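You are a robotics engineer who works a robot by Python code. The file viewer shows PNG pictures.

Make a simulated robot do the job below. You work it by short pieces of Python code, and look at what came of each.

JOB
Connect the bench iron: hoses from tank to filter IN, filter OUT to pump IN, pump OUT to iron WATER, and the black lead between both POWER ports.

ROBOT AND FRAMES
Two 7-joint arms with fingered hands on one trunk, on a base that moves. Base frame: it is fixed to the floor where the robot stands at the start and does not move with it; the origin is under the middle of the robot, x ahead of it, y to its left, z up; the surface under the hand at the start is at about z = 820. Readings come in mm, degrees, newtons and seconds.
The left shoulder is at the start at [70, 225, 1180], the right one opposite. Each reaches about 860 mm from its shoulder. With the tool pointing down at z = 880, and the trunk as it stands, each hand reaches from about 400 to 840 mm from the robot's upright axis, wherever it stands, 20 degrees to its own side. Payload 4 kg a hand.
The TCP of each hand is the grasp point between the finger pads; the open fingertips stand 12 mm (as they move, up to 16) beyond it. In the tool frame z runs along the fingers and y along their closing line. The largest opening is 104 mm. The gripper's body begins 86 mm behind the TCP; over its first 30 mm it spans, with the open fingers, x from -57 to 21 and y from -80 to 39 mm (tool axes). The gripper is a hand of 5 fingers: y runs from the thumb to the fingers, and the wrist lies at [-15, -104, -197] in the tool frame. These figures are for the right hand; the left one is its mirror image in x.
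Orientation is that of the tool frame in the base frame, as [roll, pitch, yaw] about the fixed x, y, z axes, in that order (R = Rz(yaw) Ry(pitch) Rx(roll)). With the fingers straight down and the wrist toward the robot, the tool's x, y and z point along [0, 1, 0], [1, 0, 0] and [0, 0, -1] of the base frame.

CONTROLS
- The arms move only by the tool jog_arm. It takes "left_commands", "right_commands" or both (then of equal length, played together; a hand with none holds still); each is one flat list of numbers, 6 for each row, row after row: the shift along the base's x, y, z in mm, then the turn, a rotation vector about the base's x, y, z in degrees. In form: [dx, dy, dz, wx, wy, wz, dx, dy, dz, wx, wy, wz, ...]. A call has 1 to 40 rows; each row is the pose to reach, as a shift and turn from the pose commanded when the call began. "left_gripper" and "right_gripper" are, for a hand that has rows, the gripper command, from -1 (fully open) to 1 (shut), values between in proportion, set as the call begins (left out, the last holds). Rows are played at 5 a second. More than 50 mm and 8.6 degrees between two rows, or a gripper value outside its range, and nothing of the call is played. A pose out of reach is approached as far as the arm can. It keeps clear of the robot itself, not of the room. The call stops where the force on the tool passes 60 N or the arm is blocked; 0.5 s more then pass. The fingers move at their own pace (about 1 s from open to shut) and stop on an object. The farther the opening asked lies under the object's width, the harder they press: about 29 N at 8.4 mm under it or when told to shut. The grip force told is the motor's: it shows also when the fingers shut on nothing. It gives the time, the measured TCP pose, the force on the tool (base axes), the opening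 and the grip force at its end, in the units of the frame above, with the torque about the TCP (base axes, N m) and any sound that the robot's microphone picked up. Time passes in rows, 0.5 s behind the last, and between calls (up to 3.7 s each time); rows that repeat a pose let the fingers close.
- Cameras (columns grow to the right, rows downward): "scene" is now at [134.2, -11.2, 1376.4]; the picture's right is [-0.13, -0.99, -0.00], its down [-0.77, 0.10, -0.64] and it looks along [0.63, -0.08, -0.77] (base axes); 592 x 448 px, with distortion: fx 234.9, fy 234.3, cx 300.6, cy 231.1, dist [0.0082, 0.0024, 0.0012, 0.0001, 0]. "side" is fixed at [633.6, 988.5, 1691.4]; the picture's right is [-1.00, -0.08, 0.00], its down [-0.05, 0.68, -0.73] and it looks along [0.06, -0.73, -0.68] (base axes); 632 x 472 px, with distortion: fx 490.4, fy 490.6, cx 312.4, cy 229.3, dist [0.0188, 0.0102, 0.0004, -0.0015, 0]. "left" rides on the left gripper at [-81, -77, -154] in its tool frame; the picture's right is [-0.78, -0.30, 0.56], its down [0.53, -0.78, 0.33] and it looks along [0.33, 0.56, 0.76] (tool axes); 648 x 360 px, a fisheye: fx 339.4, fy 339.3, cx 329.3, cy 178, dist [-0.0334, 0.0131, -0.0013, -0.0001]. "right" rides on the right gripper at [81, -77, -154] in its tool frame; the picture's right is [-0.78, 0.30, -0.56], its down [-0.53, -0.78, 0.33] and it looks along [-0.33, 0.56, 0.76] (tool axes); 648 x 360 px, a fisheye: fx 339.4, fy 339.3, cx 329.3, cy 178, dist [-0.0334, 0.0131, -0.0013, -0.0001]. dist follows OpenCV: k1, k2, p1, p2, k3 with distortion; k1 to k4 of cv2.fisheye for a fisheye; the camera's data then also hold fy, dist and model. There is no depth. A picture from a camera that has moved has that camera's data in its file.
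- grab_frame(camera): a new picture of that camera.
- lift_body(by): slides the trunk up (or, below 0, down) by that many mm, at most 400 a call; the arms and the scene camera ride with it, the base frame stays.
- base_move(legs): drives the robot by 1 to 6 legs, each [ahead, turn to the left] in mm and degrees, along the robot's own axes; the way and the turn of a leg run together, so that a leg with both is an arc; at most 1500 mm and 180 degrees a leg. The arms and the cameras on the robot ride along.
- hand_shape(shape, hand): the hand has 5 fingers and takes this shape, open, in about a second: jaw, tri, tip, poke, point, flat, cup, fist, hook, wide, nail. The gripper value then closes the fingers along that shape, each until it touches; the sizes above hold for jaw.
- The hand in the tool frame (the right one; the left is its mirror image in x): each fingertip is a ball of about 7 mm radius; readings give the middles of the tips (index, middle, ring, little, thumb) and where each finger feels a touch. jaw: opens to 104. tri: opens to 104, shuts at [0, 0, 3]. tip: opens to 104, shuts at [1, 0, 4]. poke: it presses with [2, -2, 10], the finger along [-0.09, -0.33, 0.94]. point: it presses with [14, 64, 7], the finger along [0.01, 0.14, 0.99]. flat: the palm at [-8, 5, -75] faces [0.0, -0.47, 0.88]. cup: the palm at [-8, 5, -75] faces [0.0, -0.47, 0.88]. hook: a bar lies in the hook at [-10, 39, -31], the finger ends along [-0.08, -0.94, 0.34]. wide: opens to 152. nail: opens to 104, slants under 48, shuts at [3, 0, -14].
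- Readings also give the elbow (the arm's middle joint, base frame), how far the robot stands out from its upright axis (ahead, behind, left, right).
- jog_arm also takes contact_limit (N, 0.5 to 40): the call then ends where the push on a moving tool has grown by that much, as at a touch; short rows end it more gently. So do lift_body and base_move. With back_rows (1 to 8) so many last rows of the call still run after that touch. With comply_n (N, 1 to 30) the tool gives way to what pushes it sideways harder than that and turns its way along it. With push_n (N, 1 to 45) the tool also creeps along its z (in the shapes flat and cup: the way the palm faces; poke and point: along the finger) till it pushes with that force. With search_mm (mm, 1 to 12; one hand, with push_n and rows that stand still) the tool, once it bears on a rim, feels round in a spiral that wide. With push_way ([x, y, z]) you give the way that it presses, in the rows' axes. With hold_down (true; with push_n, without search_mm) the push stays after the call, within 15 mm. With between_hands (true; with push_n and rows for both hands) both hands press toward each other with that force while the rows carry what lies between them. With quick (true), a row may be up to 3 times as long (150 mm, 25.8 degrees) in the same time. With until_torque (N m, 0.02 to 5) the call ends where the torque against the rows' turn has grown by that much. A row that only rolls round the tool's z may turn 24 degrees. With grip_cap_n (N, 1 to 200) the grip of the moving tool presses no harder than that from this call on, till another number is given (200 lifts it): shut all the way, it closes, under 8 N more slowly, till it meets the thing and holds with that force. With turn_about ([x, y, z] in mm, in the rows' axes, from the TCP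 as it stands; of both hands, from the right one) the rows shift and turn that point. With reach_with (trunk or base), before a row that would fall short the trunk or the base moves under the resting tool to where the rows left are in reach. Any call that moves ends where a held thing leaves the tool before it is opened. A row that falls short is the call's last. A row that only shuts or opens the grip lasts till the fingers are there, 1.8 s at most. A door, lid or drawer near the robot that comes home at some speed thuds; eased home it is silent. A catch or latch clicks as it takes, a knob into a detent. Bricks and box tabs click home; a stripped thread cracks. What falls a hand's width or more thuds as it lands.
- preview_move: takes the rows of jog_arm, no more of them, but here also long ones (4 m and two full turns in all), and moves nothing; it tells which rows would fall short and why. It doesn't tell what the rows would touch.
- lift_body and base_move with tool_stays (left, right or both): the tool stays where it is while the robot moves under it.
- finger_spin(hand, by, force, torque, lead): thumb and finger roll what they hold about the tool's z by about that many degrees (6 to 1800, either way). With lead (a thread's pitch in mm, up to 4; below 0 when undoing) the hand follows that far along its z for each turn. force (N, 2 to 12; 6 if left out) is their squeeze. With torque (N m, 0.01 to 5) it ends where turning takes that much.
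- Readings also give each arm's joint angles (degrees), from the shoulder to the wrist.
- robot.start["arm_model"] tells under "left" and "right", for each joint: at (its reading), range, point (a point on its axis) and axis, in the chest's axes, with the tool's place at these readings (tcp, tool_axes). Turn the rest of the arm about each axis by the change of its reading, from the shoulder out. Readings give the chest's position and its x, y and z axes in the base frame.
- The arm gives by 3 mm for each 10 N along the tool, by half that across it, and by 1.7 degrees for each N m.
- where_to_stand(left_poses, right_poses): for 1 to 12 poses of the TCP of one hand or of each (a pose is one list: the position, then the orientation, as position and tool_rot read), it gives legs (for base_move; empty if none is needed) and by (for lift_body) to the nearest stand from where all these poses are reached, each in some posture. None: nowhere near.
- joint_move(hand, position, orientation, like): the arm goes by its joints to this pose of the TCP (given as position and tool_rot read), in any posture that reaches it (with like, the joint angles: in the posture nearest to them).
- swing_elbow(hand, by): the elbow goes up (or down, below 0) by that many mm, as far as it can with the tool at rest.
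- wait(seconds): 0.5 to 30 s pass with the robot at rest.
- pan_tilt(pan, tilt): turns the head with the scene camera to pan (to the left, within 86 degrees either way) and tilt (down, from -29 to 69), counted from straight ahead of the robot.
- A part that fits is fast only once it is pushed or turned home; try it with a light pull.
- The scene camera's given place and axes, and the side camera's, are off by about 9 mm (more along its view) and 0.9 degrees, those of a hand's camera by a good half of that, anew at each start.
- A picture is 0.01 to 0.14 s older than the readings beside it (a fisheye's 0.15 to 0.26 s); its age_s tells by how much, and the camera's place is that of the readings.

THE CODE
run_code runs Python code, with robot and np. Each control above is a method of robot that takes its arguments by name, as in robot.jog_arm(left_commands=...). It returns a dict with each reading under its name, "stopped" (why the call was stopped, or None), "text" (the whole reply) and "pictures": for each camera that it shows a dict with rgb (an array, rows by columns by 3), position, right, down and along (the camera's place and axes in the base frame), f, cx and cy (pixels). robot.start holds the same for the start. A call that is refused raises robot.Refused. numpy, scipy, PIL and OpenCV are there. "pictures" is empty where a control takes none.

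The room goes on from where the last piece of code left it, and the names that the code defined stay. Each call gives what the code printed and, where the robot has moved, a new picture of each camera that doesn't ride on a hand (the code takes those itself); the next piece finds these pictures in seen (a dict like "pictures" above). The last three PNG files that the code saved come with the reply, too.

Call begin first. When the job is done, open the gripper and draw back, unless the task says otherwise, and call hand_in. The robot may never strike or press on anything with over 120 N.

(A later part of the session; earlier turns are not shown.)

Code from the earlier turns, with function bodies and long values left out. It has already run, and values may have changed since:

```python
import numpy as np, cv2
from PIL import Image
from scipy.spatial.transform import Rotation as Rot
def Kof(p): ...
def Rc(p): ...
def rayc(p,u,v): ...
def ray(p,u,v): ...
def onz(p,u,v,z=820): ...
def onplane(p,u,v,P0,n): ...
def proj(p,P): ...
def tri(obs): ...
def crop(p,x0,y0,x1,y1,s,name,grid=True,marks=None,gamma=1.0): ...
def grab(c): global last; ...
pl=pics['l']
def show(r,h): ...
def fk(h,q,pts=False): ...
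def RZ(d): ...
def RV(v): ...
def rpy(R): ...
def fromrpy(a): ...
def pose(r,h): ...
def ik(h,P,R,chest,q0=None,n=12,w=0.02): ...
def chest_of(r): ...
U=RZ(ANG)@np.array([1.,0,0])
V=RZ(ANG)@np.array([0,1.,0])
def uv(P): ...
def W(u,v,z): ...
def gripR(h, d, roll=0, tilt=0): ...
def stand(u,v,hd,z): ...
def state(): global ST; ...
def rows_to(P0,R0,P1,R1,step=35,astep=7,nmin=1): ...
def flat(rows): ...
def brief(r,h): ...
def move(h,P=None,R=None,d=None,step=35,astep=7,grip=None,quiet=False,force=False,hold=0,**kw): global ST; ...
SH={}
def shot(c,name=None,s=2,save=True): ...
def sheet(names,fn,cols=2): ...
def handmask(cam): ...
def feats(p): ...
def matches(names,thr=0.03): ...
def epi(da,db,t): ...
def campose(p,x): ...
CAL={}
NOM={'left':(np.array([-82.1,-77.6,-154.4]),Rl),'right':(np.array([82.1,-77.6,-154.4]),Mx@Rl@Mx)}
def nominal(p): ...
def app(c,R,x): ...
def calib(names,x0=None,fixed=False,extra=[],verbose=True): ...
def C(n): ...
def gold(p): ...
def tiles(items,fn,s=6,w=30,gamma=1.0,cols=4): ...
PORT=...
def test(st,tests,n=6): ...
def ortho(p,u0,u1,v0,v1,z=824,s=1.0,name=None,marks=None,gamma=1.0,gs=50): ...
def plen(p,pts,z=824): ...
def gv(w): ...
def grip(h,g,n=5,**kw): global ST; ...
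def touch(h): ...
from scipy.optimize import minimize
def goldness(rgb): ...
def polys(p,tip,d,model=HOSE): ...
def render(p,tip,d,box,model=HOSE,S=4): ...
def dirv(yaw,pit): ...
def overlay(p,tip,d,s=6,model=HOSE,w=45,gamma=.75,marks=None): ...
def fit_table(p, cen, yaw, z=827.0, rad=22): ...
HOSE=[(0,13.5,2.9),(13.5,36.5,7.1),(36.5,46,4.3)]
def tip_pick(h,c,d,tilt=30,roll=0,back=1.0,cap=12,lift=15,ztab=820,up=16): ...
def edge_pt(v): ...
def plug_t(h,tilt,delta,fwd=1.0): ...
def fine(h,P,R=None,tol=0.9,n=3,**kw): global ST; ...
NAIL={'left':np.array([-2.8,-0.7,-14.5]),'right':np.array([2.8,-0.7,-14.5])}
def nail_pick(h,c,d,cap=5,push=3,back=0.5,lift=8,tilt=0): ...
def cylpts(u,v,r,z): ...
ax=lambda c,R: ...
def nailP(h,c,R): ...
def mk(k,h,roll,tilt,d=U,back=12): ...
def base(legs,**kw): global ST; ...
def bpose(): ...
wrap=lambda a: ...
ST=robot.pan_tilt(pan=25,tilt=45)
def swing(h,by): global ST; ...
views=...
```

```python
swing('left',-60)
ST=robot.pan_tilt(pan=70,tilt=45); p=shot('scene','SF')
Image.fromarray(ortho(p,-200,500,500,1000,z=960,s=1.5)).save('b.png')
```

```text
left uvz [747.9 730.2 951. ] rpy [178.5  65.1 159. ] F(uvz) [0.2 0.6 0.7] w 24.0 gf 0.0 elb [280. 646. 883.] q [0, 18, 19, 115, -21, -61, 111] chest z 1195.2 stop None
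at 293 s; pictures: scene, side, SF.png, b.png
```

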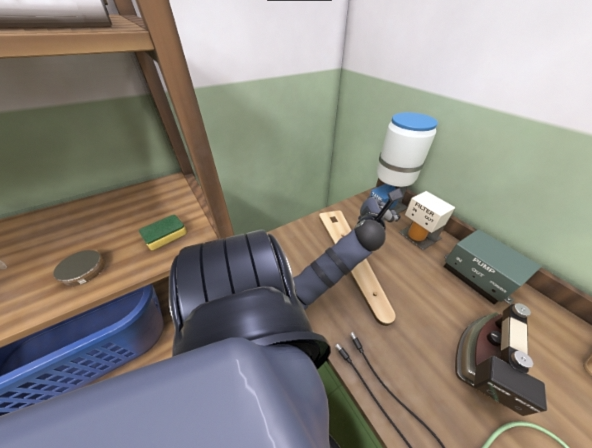

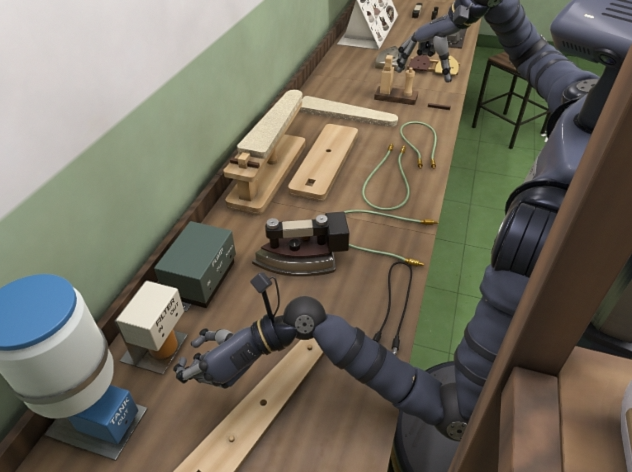

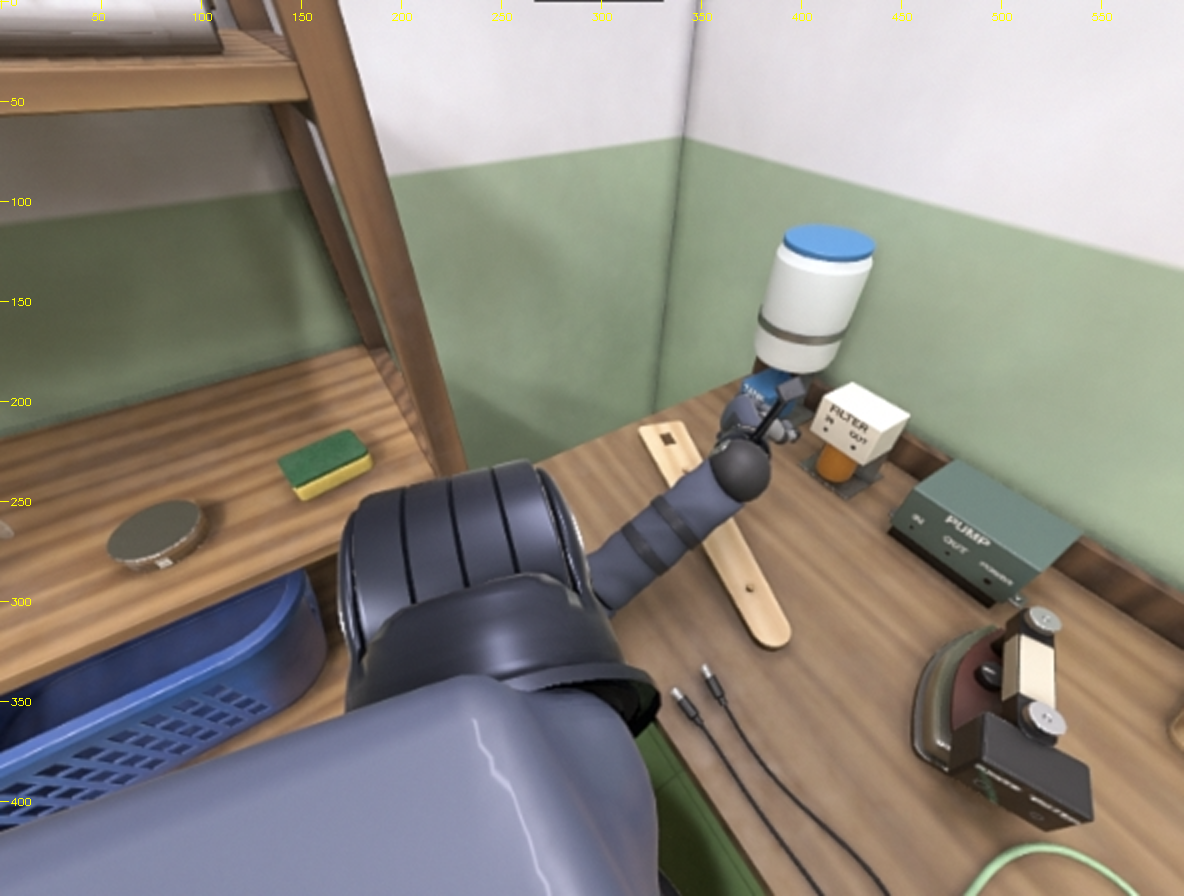

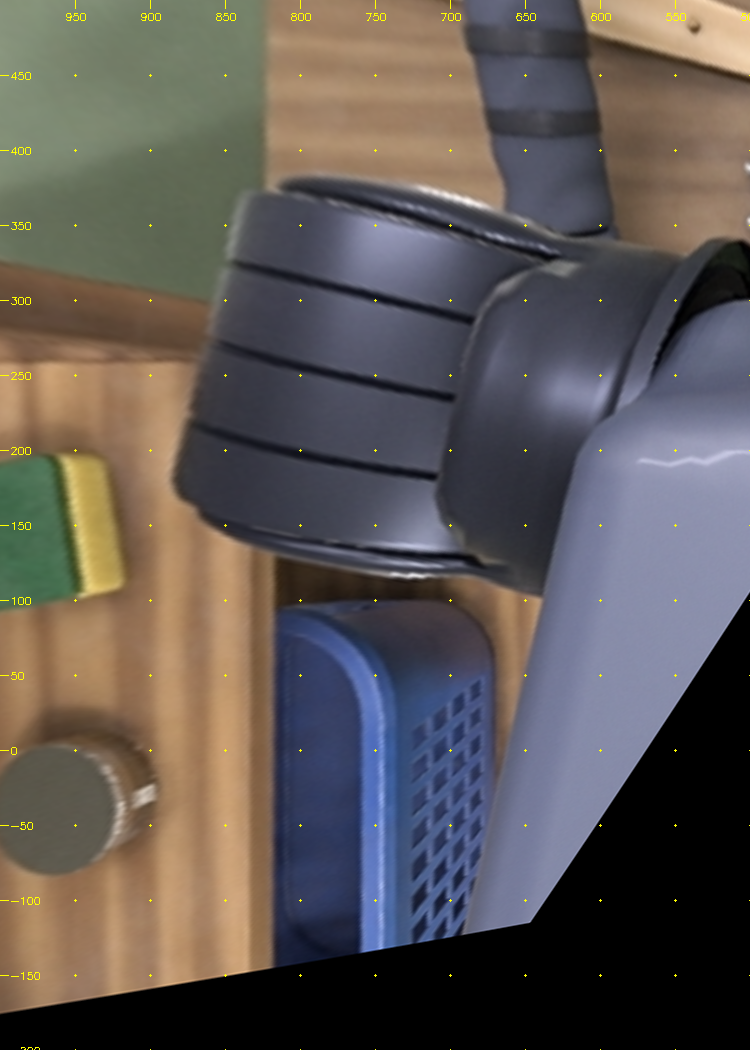

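```python
p=SH['SF']
print('upper shelf corner',[uv(x) if len(x)==3 else x for x in tri([(pl,359,20),(p,153,49.5)])])
print('post right edge',[uv(x) if len(x)==3 else x for x in tri([(pl,373,20),(p,179,30)])])
print('tape',[uv(x) if len(x)==3 else x for x in tri([(pl,257,163),(p,82,281.5)])])
def darkspot(p,u,v,r=6):
    im=p['rgb'].astype(np.float32).mean(2)
    for it in range(3):
        x0,y0=int(round(u))-r,int(round(v))-r; w=im[max(y0,0):y0+2*r+1,max(x0,0):x0+2*r+1]
        bg=np.percentile(w,65); lo=w.min(); m=np.clip((bg-w)/(bg-lo)-0.3,0,0.45)
        n,lab=cv2.connectedComponents((m>0).astype(np.uint8)); k=lab.flat[np.argmin(w)]; m=m*(lab==k)
        yy,xx=np.mgrid[:w.shape[0],:w.shape[1]]; u=(m*xx).sum()/m.sum()+max(x0,0); v=(m*yy).sum()/m.sum()+max(y0,0)
    return u,v
calib(['P1','P2','P3','P4'],fixed=True)
OBS=dict(tank=[('P1',223,78.5),('P2',265,19),('P3',269.5,80)],fin=[('P1',284,114),('P2',340.5,98.5),('P3',363.5,134),('P4',410,288)],fout=[('P1',313.5,144),('P2',365,153),('P3',398,184),('P4',441,347)],pin=[('P1',381.5,246),('P2',378.5,299),('P3',429,355)],pout=[('P1',412,278),('P2',397,345)])
def triport(k,r=5):
    o=[(C(n),*darkspot(SH[n],u,v,r)) for n,u,v in OBS[k]]; X,e=tri(o); print(k,uv(X),e); return X
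for k in OBS: PORT[k]=triport(k)
tiles([(n,PORT[k]) for k in OBS for n,u,v in OBS[k]],'a.png',w=15,s=8,cols=4,gamma=.7)
```

```text
upper shelf corner [array([ 262. ,  829.6, 1347.7]), array([3.1, 3.1])]
post right edge [array([ 311. ,  879.5, 1353. ]), array([11.4, 11.4])]
tape [array([-30.6, 906.6, 952.9]), array([2.8, 2.8])]
n 313 x [-1.72, -2.37, -2.35, -0.34, 0.34, 0.09] med 0.24 sd [0.1, 0.1, 0.1, 0.01, 0.01, 0.01] view rms [0.18, 0.16, 0.29, 0.03, 0.06, 0.02]
tank [816.5 839.1 865.8] [0.1 0.1 0.1]
fin [819.1 694.6 925.9] [0.1 0.  0.  0.1]
fout [819.7 644.5 926.1] [0.1 0.1 0.  0.1]
pin [812.3 522.4 875.2] [4.3 3.4 1.1]
pout [812.5 472.6 876.2] [3.4 3.4]
at 293 s; pictures: a.png
```

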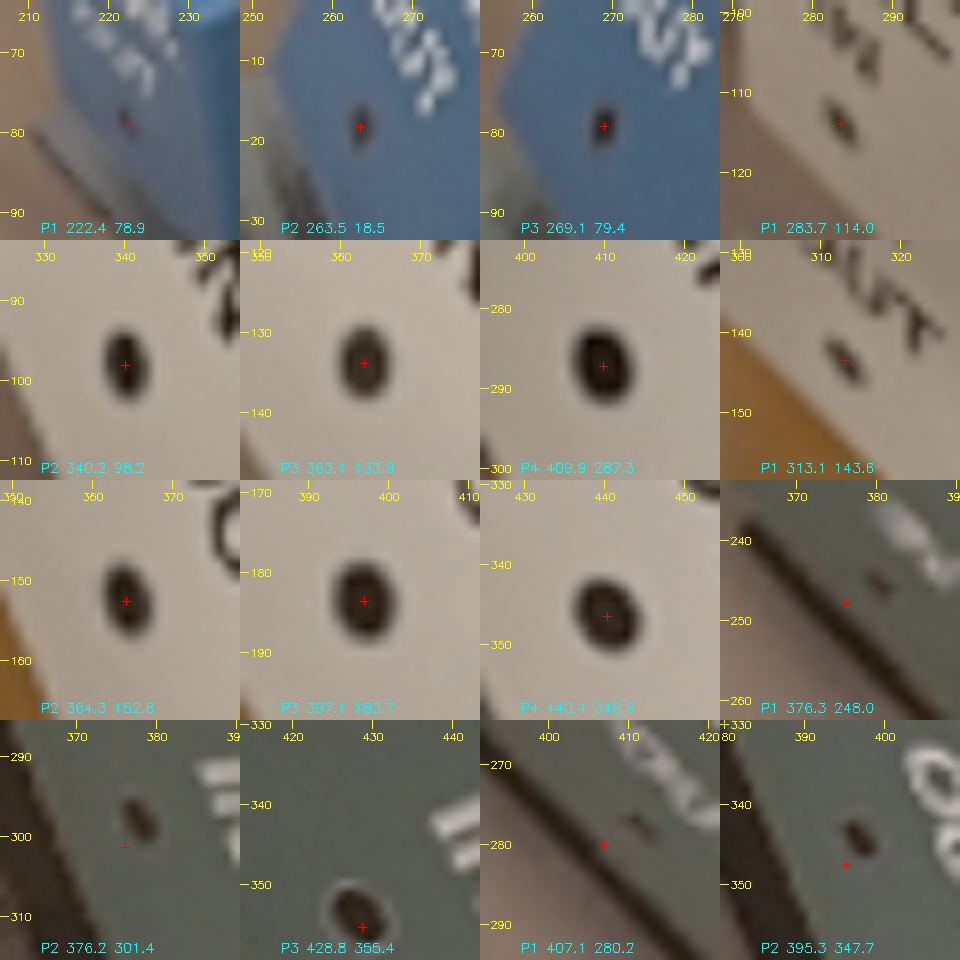

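```python
UP=RZ(0.9)@U; VP=RZ(0.9)@V
def gmove(h,P,R=None,seg=90,aseg=20,step=25,astep=5,held=False,**kw):
    P0,R0=pose(ST,h); R=R0 if R is None else R; P=np.array(P,float)
    rv=Rot.from_matrix(R@R0.T).as_rotvec(degrees=True)
    n=int(max(1,np.ceil(np.linalg.norm(P-P0)/seg),np.ceil(np.linalg.norm(rv)/aseg)))
    for i in range(n):
        t=(i+1)/n
        move(h,P0+(P-P0)*t,RV(rv*t)@R0,step=step,astep=astep,quiet=i<n-1,**kw)
        if ST['stopped']: raise RuntimeError(ST['stopped'])
        if held and ST[h+'_gripper_width']<3: raise RuntimeError('lost')
        e=uv(ST[h+'_elbow'])
        if h=='left' and e[1]>715 and e[0]<400:
            print('  elbow near shelf',e); swing(h,-35 if e[2]<ST['chest position'][2]-60 else 35)
        elif e[2]<895 and e[0]>300: print('  elbow low',e); swing(h,25)
ST=robot.pan_tilt(pan=10,tilt=50)
gmove('left',W(720,600,1020),gripR('left',dirv(-40,0),0,30))
gmove('left',W(560,250,1030),gripR('left',dirv(-100,0),0,15))
gmove('left',W(420,110,930),gripR('left',dirv(-150,0),0,20))
move('left',W(412,112,865),gripR('left',dirv(-164,0),0,20))
shot('left','G8',save=False); p=C('G8')
ortho(p,350,470,40,190,z=827,s=5,gs=10,name='b.png')
cb,db,i1=fit_table(C('G8'),(402,105),-164)
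Image.fromarray(i1).save('a.png')
```

```text
left uvz [ 722.1  599.8 1020. ] rpy [-179.8   30.   125.4] F(uvz) [-0.1 -0.8 -0.4] w 24.0 gf 0.0 elb [396. 713. 959.] q [22, 36, 4, 124, 16, -104, 78] chest z 1196.9 stop None
left uvz [ 561.8  248.2 1030.2] rpy [179.9  15.4  65.6] F(uvz) [0.3 0.4 0.2] w 24.0 gf 0.0 elb [ 529.  589. 1049.] q [61, 22, -56, 128, 38, -108, 84] chest z 1194.7 stop None
left uvz [418.9 111.4 930.5] rpy [-179.9   20.    15.4] F(uvz) [ 0.   0.6 -1. ] w 24.0 gf 0.0 elb [ 512.  529. 1012.] q [55, 11, -75, 116, 45, -72, 54] chest z 1195.9 stop None
left uvz [414.2 109.9 863.1] rpy [-179.9   20.2    1.3] F(uvz) [-0.1  0.2 -0.6] w 24.0 gf 0.1 elb [502. 538. 999.] q [52, 12, -80, 106, 54, -59, 33] chest z 1195.9 stop None
plug centre [402.5 106.7 827. ] yaw -163.5
at 310 s; pictures: scene, side, b.png, a.png
```

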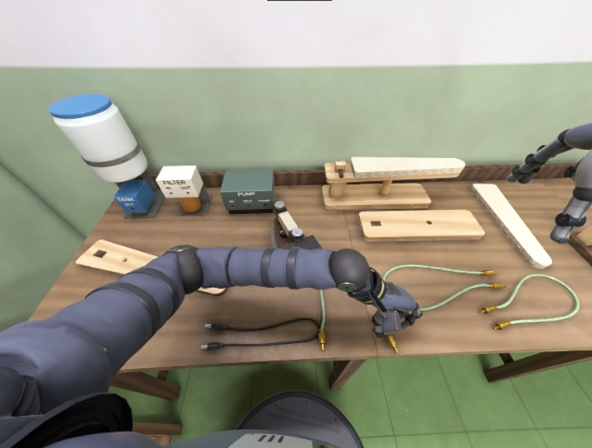

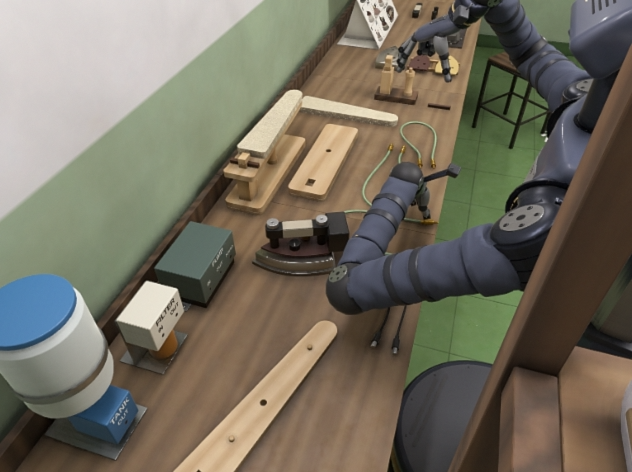

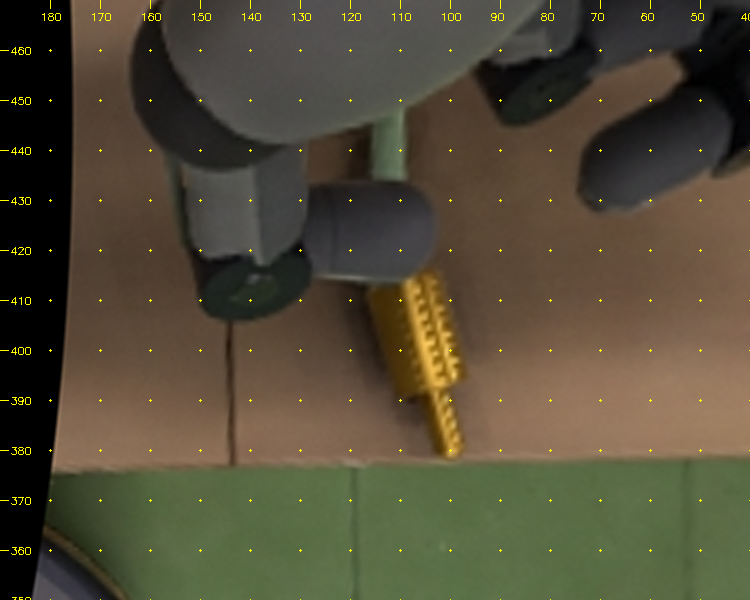

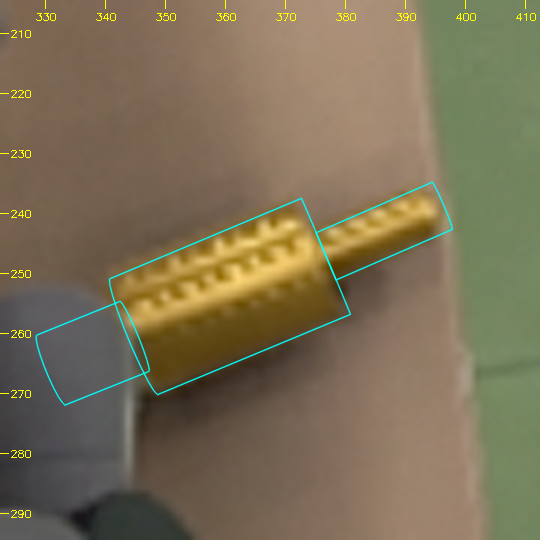

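```python
def nail_pick(h,c,d,cap=5,push=3,back=1.0,lift=8,tilt=0,roll=2,caps=(12,20,200)):
    Rg=gripR(h,d,roll if h=='left' else -roll,tilt); P=c-back*d-Rg@NAIL[h]
    move(h,P+[0,0,14],Rg,hold=1,step=20); fine(h,P+[0,0,14],Rg)
    move(h,d=[0,0,-18],step=3,contact_limit=2.5); touch(h)
    P1,R1=pose(ST,h); print('  ball centres at',uv(P1+R1@NAIL[h]))
    if (P1+R1@NAIL[h])[2]>c[2]+5: print('HIGH TOUCH'); shot(h,'G5'); return False
    ims=[shot(h,'G5',save=False)['rgb']]
    grip(h,1,n=8,grip_cap_n=cap,push_n=push,push_way=[0,0,-1])
    ims.append(shot(h,'G6',save=False)['rgb'])
    move(h,d=[0,0,lift],step=4,hold=1); touch(h)
    if ST[h+'_gripper_width']>3:
        for cp in caps: grip(h,1,n=5,grip_cap_n=cp)
    ims.append(shot(h,'G7',save=False)['rgb'])
    x0=265 if h=='left' else 273
    Image.fromarray(np.hstack([crop(i,x0,180,x0+120,300,4,None,gamma=.7) for i in ims])).save('a.png')
    return ST[h+'_gripper_width']>3
print(nail_pick('left',cb,db,tilt=20))
```

```text
left uvz [400.3 106.9 828.9] rpy [177.7  20.2   0.8] F(uvz) [-0.2  0.   0. ] w 24.0 gf 0.0 elb [483. 545. 977.] q [47, 13, -82, 105, 47, -54, 32] chest z 1195.9 stop None
  fine 2 err [-0.2  0.1 -0.9]
left uvz [400.  104.7 815. ] rpy [177.7  20.1   1.4] F(uvz) [-0.2  0.5  1. ] w 24.5 gf 0.1 elb [481. 543. 971.] q [46, 12, -83, 104, 46, -53, 32] chest z 1195.8 stop stopped in row 6 (left hand): the force on the tool changed by as much as was asked; the commanded pose now lies on the row's line, as far along as the tool got
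  tips [-2.4, 18.5, -13.6] [-1.7, -19.8, -14.5] touch [None, None, None, None, [2.1, -22.1, -8.4]]
  ball centres at [401.9 106.6 829.5]
left uvz [401.1 105.7 813.1] rpy [177.7  20.1   1.4] F(uvz) [0.6 0.8 3.2] w 10.1 gf 5.6 elb [479. 541. 969.] q [46, 12, -83, 103, 46, -53, 32] chest z 1195.9 stop None
  tips [[-4.1, 11.2, -14.2], [8.2, -3.6, -57.0]] [-2.6, -14.5, -15.2] touch [[-4.2, 7.1, -13.2], None, None, None, [-3.3, -8.0, -14.0]]
left uvz [399.7 106.9 819.5] rpy [177.7  20.1   1.4] F(uvz) [-0.2  0.  -0.5] w 11.3 gf 3.2 elb [480. 546. 973.] q [46, 13, -82, 104, 46, -54, 32] chest z 1195.8 stop None
  tips [-4.1, 11.2, -14.2] [-2.4, -14.6, -15.5] touch [[-2.8, 5.8, -13.0], None, None, None, [-2.1, -8.7, -14.1]]
left uvz [399.8 106.9 819.5] rpy [177.7  20.1   1.4] F(uvz) [0.7 0.5 0.3] w 9.4 gf 5.2 elb [482. 544. 973.] q [46, 13, -82, 104, 46, -54, 32] chest z 1195.9 stop None
  tips [[-4.1, 11.2, -14.2], [8.3, -2.0, -57.3]] [-1.7, -14.5, -14.4] touch [[-3.6, 6.1, -13.2], None, None, None, [-2.6, -8.7, -13.9]]
left uvz [399.8 106.9 819.5] rpy [177.7  20.1   1.4] F(uvz) [ 0.1 -0.6 -0.1] w 8.8 gf 9.0 elb [482. 544. 973.] q [46, 13, -82, 104, 46, -54, 32] chest z 1195.9 stop None
  tips [[-2.9, 10.0, -13.8], [7.5, -1.9, -58.9]] [-3.5, -14.0, -14.5] touch [[-2.9, 6.0, -13.3], None, None, None, [-2.5, -8.9, -14.2]]
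left uvz [399.8 106.9 819.5] rpy [177.7  20.1   1.4] F(uvz) [ 0.4  0.  -0.7] w 7.8 gf 13.2 elb [482. 544. 973.] q [46, 13, -82, 104, 46, -54, 32] chest z 1195.9 stop None
  tips [[-3.9, 11.1, -13.2], [7.5, -1.9, -58.9]] [-3.5, -14.0, -14.5] touch [[-3.2, 6.0, -13.1], None, None, None, [-2.2, -9.4, -13.7]]
True
at 323 s; pictures: scene, side, a.png
```

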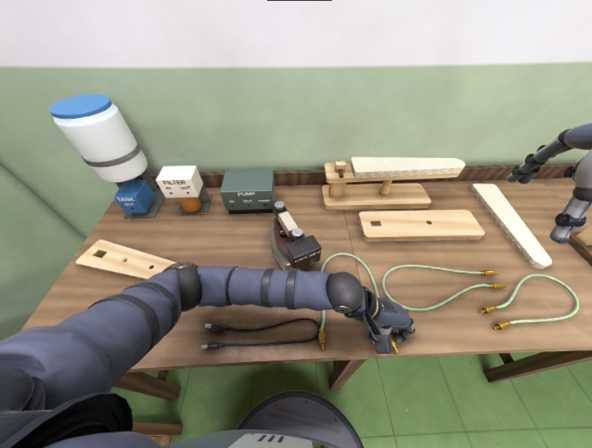

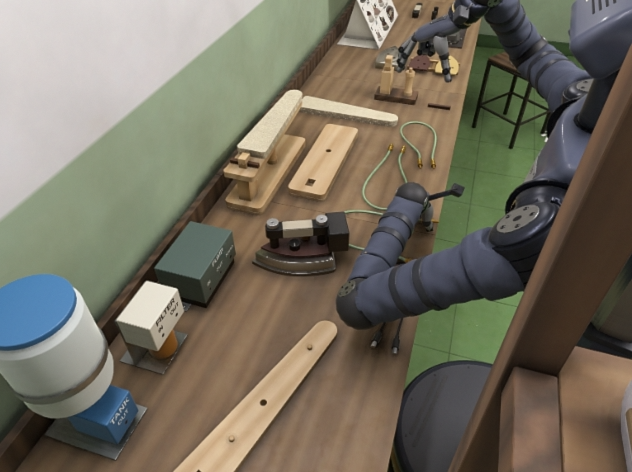

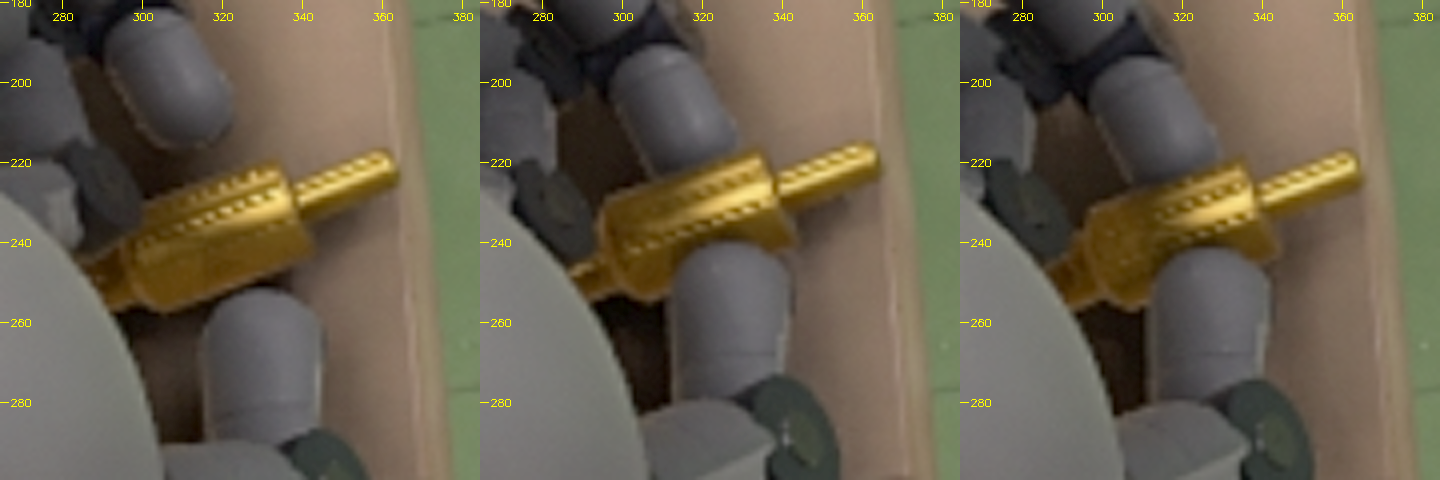

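```python
def put(h,w=24,up=40):
    move(h,d=[0,0,-14],step=3,contact_limit=2.5)
    grip(h,gv(w),n=4,grip_cap_n=200)
    move(h,d=[0,0,up])
put('left',up=45)
move('left',W(420,116,865),gripR('left',dirv(-164,0),0,15),hold=1)
shot('left','G8',save=False); cb,db,i1=fit_table(C('G8'),(402,105),-164); Image.fromarray(i1).save('b.png')
def nail_pick(h,c,d,push=5,back=2.0,lift=8,tilt=15,roll=1,caps=(6,14,200)):
    Rg=gripR(h,d,roll if h=='left' else -roll,tilt); P=c-back*d-Rg@NAIL[h]
    move(h,P+[0,0,14],Rg,hold=1,step=20); fine(h,P+[0,0,14],Rg)
    move(h,d=[0,0,-18],step=3,contact_limit=2.5); touch(h)
    P1,R1=pose(ST,h); print('  ball centres at',uv(P1+R1@NAIL[h]))
    if (P1+R1@NAIL[h])[2]>c[2]+5: print('HIGH TOUCH'); shot(h,'G5'); return False
    ims=[shot(h,'G5',save=False)['rgb']]
    for i,cp in enumerate(caps): grip(h,1,n=8 if i==0 else 4,grip_cap_n=cp,push_n=push,push_way=[0,0,-1])
    ims.append(shot(h,'G6',save=False)['rgb'])
    move(h,d=[0,0,lift],step=3,hold=1); touch(h)
    ims.append(shot(h,'G7',save=False)['rgb'])
    x0=265 if h=='left' else 273
    Image.fromarray(np.hstack([crop(i,x0,180,x0+120,300,4,None,gamma=.7) for i in ims])).save('a.png')
    return ST[h+'_gripper_width']>3
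print(nail_pick('left',cb,db))
```

```text
left uvz [400.9 107.1 814.5] rpy [177.7  20.1   1.4] F(uvz) [-0.5 -1.   0.1] w 7.8 gf 16.1 elb [478. 541. 969.] q [46, 12, -82, 104, 46, -53, 32] chest z 1195.8 stop stopped in row 4 (left hand): the force on the tool changed by as much as was asked; the commanded pose now lies on the row's line, as far along as the tool got
left uvz [401.  107.3 814.8] rpy [177.9  20.1   1.4] F(uvz) [-0.  -0.2  1.6] w 26.0 gf 0.1 elb [478. 541. 969.] q [46, 12, -82, 104, 46, -53, 32] chest z 1195.9 stop None
  tips [[-1.7, 19.5, -14.4], [8.2, -3.2, -46.9]] [-2.2, -21.9, -14.6] touch [None, None, None, None, [2.4, -25.0, -6.7]]
left uvz [401.3 106.  861.2] rpy [177.7  20.    1.3] F(uvz) [-0.3  0.3 -0.1] w 24.5 gf 0.0 elb [489. 539. 985.] q [49, 12, -80, 108, 48, -58, 35] chest z 1195.8 stop None
left uvz [418.7 116.8 862.6] rpy [-179.9   14.9    1.3] F(uvz) [-0.5 -0.5 -0.6] w 24.5 gf 0.0 elb [502. 537. 999.] q [52, 12, -80, 109, 48, -63, 34] chest z 1195.8 stop None
plug centre [401.6 108.2 827. ] yaw -164.8
left uvz [403.  105.2 825.4] rpy [179.1  14.9   0.5] F(uvz) [-0.7  0.1  0.3] w 24.5 gf 0.1 elb [488. 531. 980.] q [48, 11, -83, 105, 43, -58, 33] chest z 1195.9 stop None
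  fine 2 err [0.  0.6 0.3]
left uvz [402.3 107.7 813.4] rpy [179.1  14.9   0.5] F(uvz) [-0.5 -0.2  0.8] w 24.3 gf 0.0 elb [479. 536. 974.] q [47, 11, -84, 105, 42, -57, 32] chest z 1195.8 stop stopped in row 6 (left hand): the force on the tool changed by as much as was asked; the commanded pose now lies on the row's line, as far along as the tool got
  tips [-1.7, 19.5, -14.4] [-1.8, -19.6, -15.3] touch [None, None, None, None, [1.6, -23.3, -7.1]]
  ball centres at [403.1 108.9 828.1]
left uvz [402.5 109.3 812.1] rpy [179.   14.9   0.5] F(uvz) [0.4 1.7 4.8] w 10.3 gf 5.7 elb [479. 534. 974.] q [47, 11, -84, 104, 42, -57, 32] chest z 1195.9 stop None
  tips [[-3.4, 11.5, -14.0], [8.0, -1.4, -59.0]] [-3.4, -14.4, -16.2] touch [[-3.2, 7.1, -14.5], None, None, None, [-1.0, -11.1, -13.0]]
left uvz [402.2 109.3 811.9] rpy [179.1  14.9   0.5] F(uvz) [-1.2  1.9  5.1] w 9.7 gf 14.0 elb [479. 534. 974.] q [47, 11, -84, 104, 42, -57, 32] chest z 1195.9 stop None
  tips [[-3.4, 11.5, -14.0], [8.0, -1.4, -59.0]] [-3.1, -13.3, -16.5] touch [[-3.9, 7.3, -15.3], None, None, None, [-2.3, -9.4, -14.3]]
left uvz [401.9 109.2 812. ] rpy [179.   14.9   0.5] F(uvz) [-0.5  0.9  4.7] w 8.0 gf 29.3 elb [478. 536. 973.] q [47, 11, -84, 104, 42, -57, 32] chest z 1195.9 stop None
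  tips [[-3.5, 10.8, -13.3], [8.0, -1.4, -59.0]] [-3.1, -13.3, -16.5] touch [[-3.8, 6.5, -14.5], None, None, None, [-1.9, -8.7, -15.4]]
left uvz [402.7 108.6 819.2] rpy [179.1  14.9   0.5] F(uvz) [ 0.5 -0.4  0.5] w 7.6 gf 28.9 elb [482. 535. 976.] q [47, 11, -83, 105, 43, -58, 33] chest z 1195.8 stop None
  tips [-3.5, 10.8, -13.3] [-2.1, -13.0, -15.9] touch [[-4.4, 5.9, -13.9], None, None, None, [-2.1, -8.5, -15.3]]
True
at 341 s; pictures: scene, side, b.png, a.png
```

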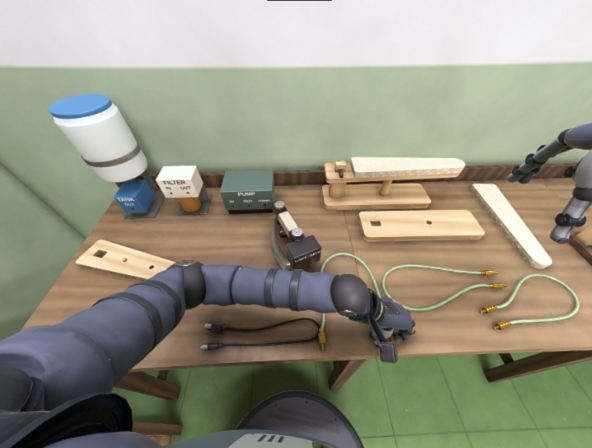

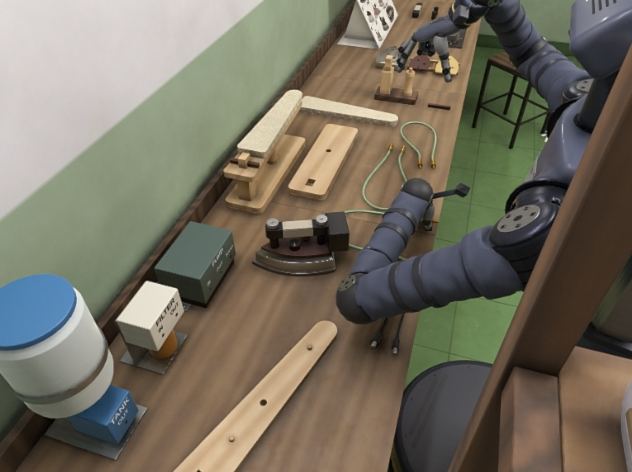

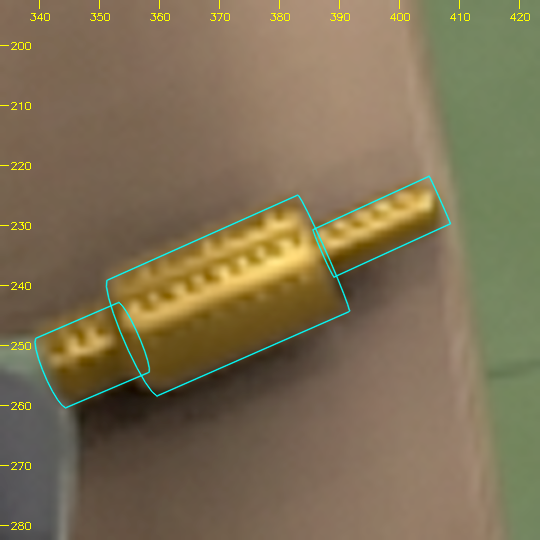

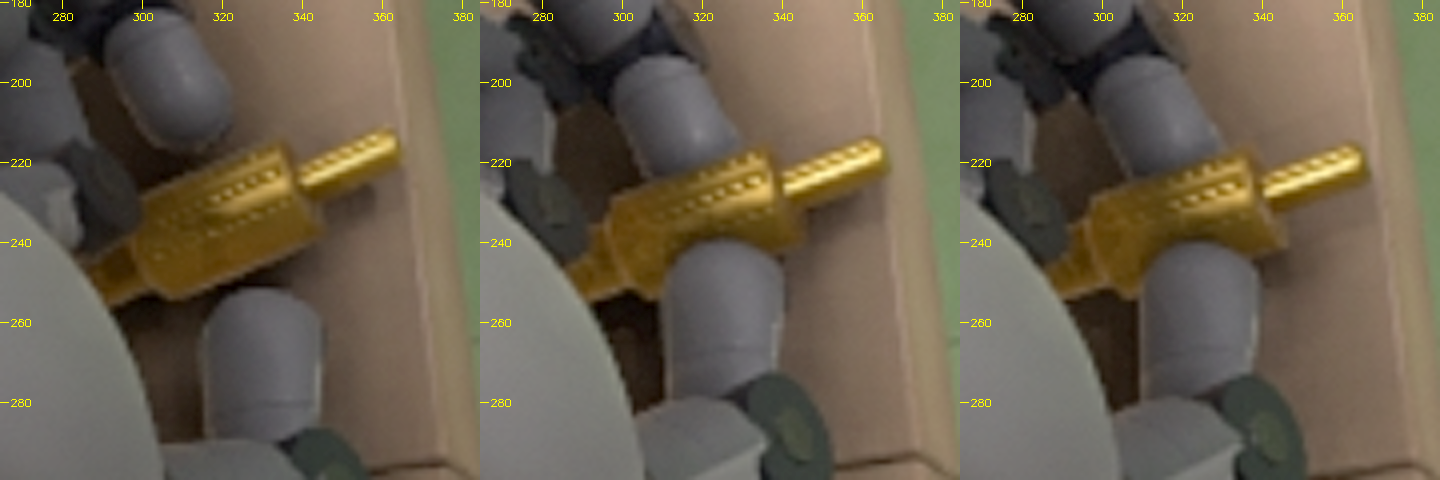

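```python
def toolcam(p):
    h=p['cam']; c,R=app(*NOM[h],CAL.get(h,np.zeros(6))); q=dict(p); q.update(position=c,right=R[:,0],down=R[:,1],along=R[:,2]); return q
def tdir(h,yaw,pit):
    y,q=np.radians([yaw,pit]); sg=-1 if h=='left' else 1
    return np.array([sg*np.cos(q)*np.cos(y),np.cos(q)*np.sin(y),np.sin(q)])
INH={}
def fit_hand(p,tilt=15,model=None,G=None,verbose=True,ps=8,ys=6):
    model=model or HOSE; h=p['cam']; q=toolcam(p); ft=np.array(p['st'][h+'_fingertips']); mid=(ft[0]+ft[4])/2
    Lc=(model[1][0]+model[1][1])/2
    im=p['rgb'].astype(np.float32); G=goldness(p['rgb']) if G is None else G
    occ=((im[...,0]-im[...,2])/(im[...,0]+im[...,2]+8)<0.06)
    c0=proj(q,mid)[0]; box=(int(c0[0]-55),int(c0[1]-40),int(c0[0]+55),int(c0[1]+40))
    g=G[box[1]:box[3],box[0]:box[2]]
    # fingers hide the plug only near the pinch and behind it
    yy,xx=np.mgrid[box[1]:box[3],box[0]:box[2]]; near=((xx-c0[0])*(1 if h=='left' else -1)<22)
    w=1-cv2.dilate((occ[box[1]:box[3],box[0]:box[2]]&near).astype(np.uint8),np.ones((3,3),np.uint8))
    def f(x,sig):
        d=tdir(h,x[3],x[4]); m=render(q,x[:3]+Lc*d,d,box,model); r=(m-g)*w
        if sig: r=cv2.GaussianBlur(r,(0,0),sig)*2
        return (r**2).sum()/2+((x[1]-mid[1])/.4)**2+((x[2]-mid[2])/2)**2+(x[3]/ys)**2+((x[4]-tilt)/ps)**2
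    x=np.r_[mid,0,tilt]
    for sig,st in((3,2),(0,1),(0,.5)):
        x=minimize(f,x,args=(sig,),method='Nelder-Mead',options=dict(initial_simplex=np.r_[[x],x+np.diag([st,st/2,st,3*st,3*st])],xatol=.05,fatol=.03,maxfev=500)).x
    d=tdir(h,x[3],x[4]); tip=x[:3]+Lc*d; INH[h]=(tip,d)
    if verbose: print('  in hand: centre',x[:3],'rel pinch',x[:3]-mid,'yaw',round(x[3],1),'pitch',round(x[4],1),'tip',tip,'gf',p['st'][h+'_finger_force'])
    return overlay(q,tip,d,s=5,model=model)
ims=[fit_hand(SH['G7'])]
gmove('left',W(440,130,900),gripR('left',dirv(-150,0),0,15),step=10,held=True); ims.append(fit_hand(shot('left')))
gmove('left',W(500,200,1030),gripR('left',dirv(-125,0),0,15),step=15,held=True); ims.append(fit_hand(shot('left')))
Image.fromarray(np.hstack(ims)).save('a.png')
```

```text
in hand: centre [ -3.3  -1.3 -14. ] rel pinch [-0.5 -0.2  0.6] yaw -3.6 pitch 17.7 tip [-27.1  -2.8  -6.4] gf 28.9
left uvz [441.4 130.  900.5] rpy [-179.7   14.9   15.3] F(uvz) [ 0.2 -0.6  0.7] w 7.8 gf 28.7 elb [498. 543. 998.] q [51, 13, -74, 115, 41, -73, 48] chest z 1195.8 stop None
  in hand: centre [ -4.4  -1.2 -13.9] rel pinch [-1.   0.3  0.6] yaw 0.9 pitch 24.2 tip [-27.2  -0.8  -3.7] gf 29.0
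left uvz [ 500.8  201.9 1030.7] rpy [-180.    15.    40.3] F(uvz) [ 0.1 -0.8  0.1] w 7.9 gf 28.6 elb [ 533.  570. 1052.] q [62, 18, -59, 128, 47, -98, 70] chest z 1194.8 stop None
  in hand: centre [ -4.1  -0.3 -12.1] rel pinch [-0.3  0.4  2.9] yaw 3.6 pitch 22.7 tip [-27.1   1.2  -2.4] gf 29.0
at 348 s; pictures: scene, side, a.png
```

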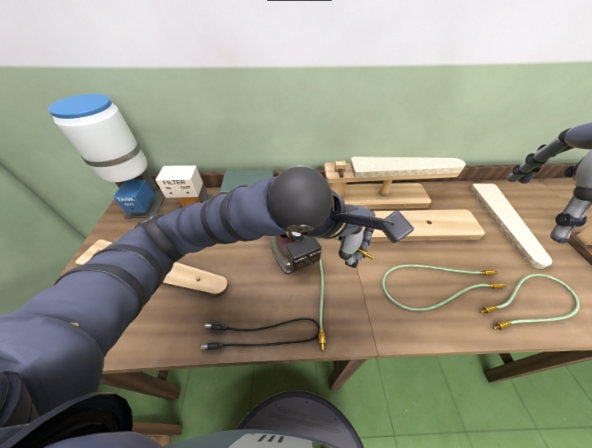

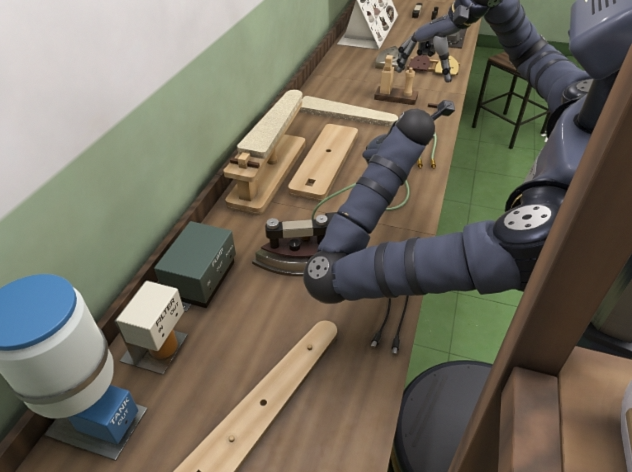

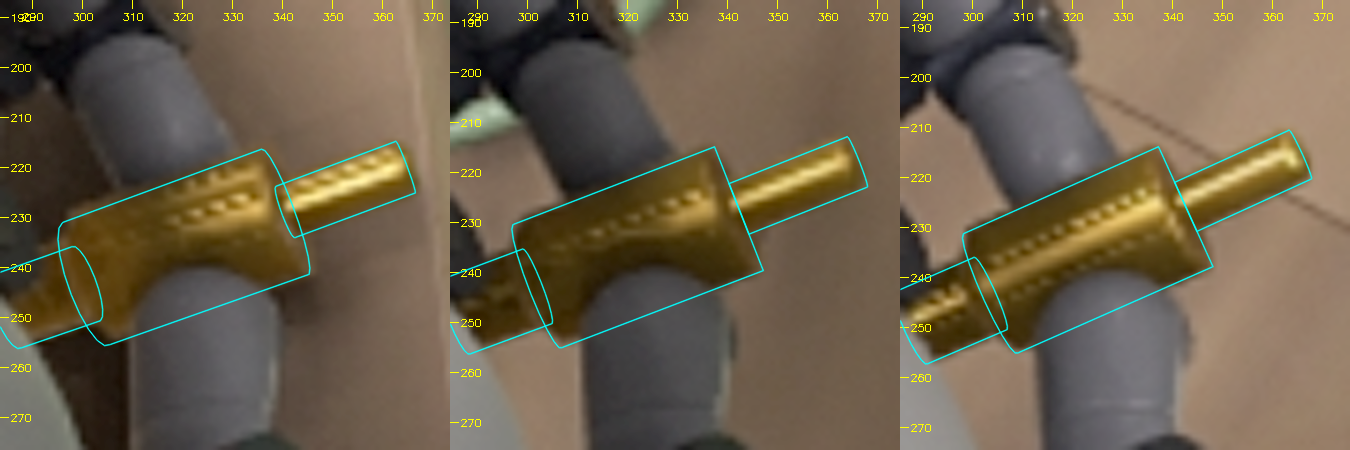

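```python
def lift(by,**kw):
    global ST
    ST=robot.lift_body(by=by,**kw); print('chest z',ST['chest position'][2],'stop',ST['stopped'],'w',ST['left_gripper_width'],ST['right_gripper_width'])
lift(130)
gmove('left',W(560,270,1220),gripR('left',dirv(-80,0),0,15),step=15,held=True)
im=fit_hand(shot('left')); Image.fromarray(im).save('a.png')
```

```text
chest z 1325.0 stop None w 7.9 102.0
left uvz [ 559.4  269.8 1221.6] rpy [179.8  15.1  84.9] F(uvz) [ 0.7 -0.1 -0.3] w 7.9 gf 28.3 elb [ 563.  590. 1316.] q [86, 24, -70, 128, 57, -114, 117] chest z 1328.5 stop None
  in hand: centre [ -4.2  -0.5 -12.2] rel pinch [-1.   0.8  2.5] yaw 3.5 pitch 22.8 tip [-27.2   0.9  -2.5] gf 29.0
at 356 s; pictures: scene, side, a.png
```

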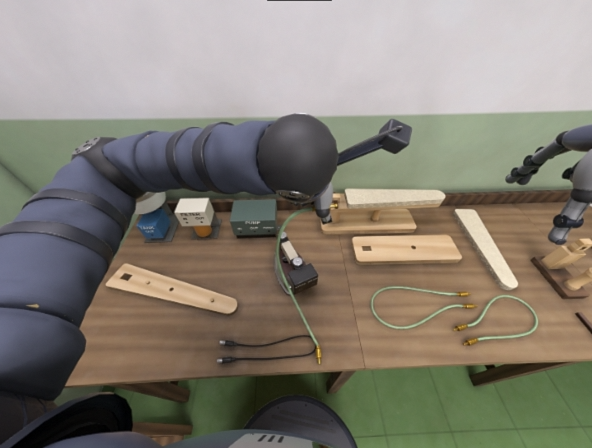

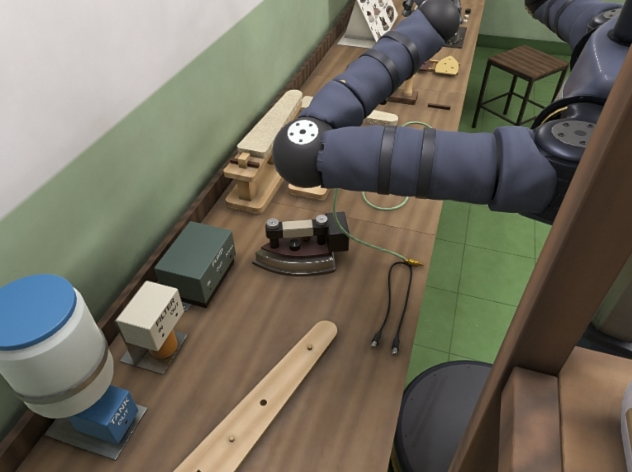

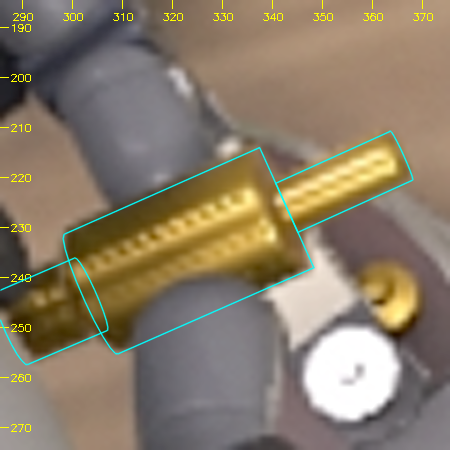

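```python
lift(60)
gmove('left',W(590,340,1260),gripR('left',dirv(-70,0),10,15),step=15,held=True)
lift(50)
swing('left',-80)
gmove('left',W(650,480,1310),gripR('left',dirv(-50,0),20,15),step=15,held=True)
im=fit_hand(shot('left')); Image.fromarray(im).save('a.png')
```

```text
chest z 1384.2 stop None w 7.9 102.0
left uvz [ 591.8  341.3 1260.8] rpy [169.8  14.9  93.1] F(uvz) [-0.3 -0.2  0.1] w 7.9 gf 29.0 elb [ 540.  647. 1460.] q [106, 34, -96, 135, 57, -105, 134] chest z 1387.0 stop None
chest z 1434.3 stop None w 7.9 102.0
left uvz [ 590.7  341.  1310.5] rpy [169.8  14.5  93.1] F(uvz) [-0.9 -0.6 -0.6] w 7.9 gf 29.1 elb [ 550.  644. 1443.] q [91, 34, -81, 135, 50, -116, 125] chest z 1434.6 stop None
left uvz [ 648.5  476.8 1311.1] rpy [159.2  13.8 110.5] F(uvz) [ 0.  -0.9 -0.8] w 8.3 gf 29.0 elb [ 500.  721. 1529.] q [116, 47, -114, 136, 50, -108, 138] chest z 1436.2 stop None
  in hand: centre [ -3.   -1.  -13.1] rel pinch [-0.2  0.4  1.9] yaw 0.8 pitch 24.4 tip [-25.8  -0.7  -2.8] gf 29.1
at 366 s; pictures: scene, side, a.png
```

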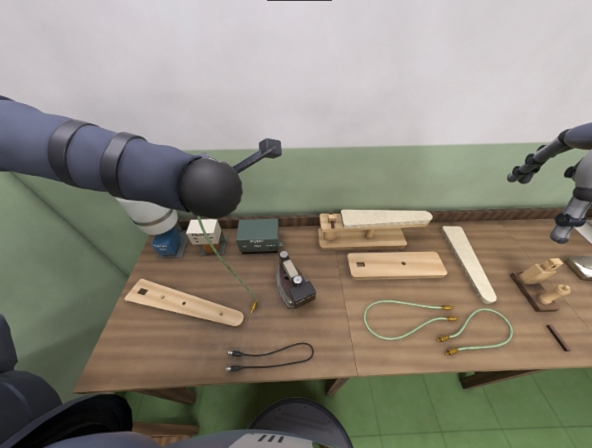

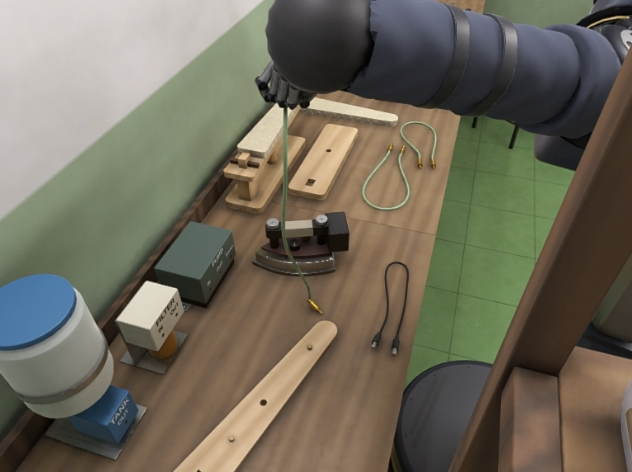

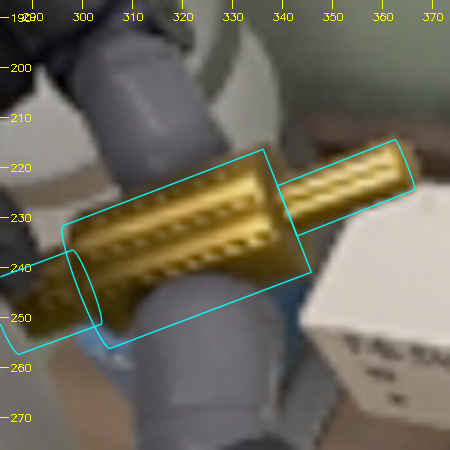

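```python
def both(a,b):
    X,e=tri([(seen['scene'],*a),(seen['side'],*b)]); print(uv(X),e); return X
both((253,308),(315,306))
gmove('left',W(745,560,1310),gripR('left',dirv(-40,0),15,15),step=15,held=True)
lift(-70)
gmove('left',W(730,640,1200),gripR('left',dirv(-30,0),15,15),step=15,held=True)
im=fit_hand(shot('left')); Image.fromarray(im).save('a.png')
```

```text
[580.4 477.6 832.1] [0.9 0.9]
left uvz [ 744.   561.1 1311.3] rpy [164.7  14.2 121.3] F(uvz) [0.  0.3 0.5] w 8.2 gf 29.1 elb [ 467.  768. 1512.] q [116, 57, -116, 117, 49, -95, 124] chest z 1435.4 stop None
chest z 1365.3 stop None w 8.1 102.0
left uvz [ 728.8  642.  1200.8] rpy [164.7  14.5 131.6] F(uvz) [ 0.5  0.8 -1.4] w 8.1 gf 28.9 elb [ 436.  806. 1414.] q [113, 66, -120, 118, 43, -96, 127] chest z 1365.3 stop None
  in hand: centre [ -4.4  -1.1 -13.3] rel pinch [-0.3  0.4  1.5] yaw 6.3 pitch 21.6 tip [-27.5   1.4  -4.1] gf 29.4
at 377 s; pictures: scene, side, a.png
```

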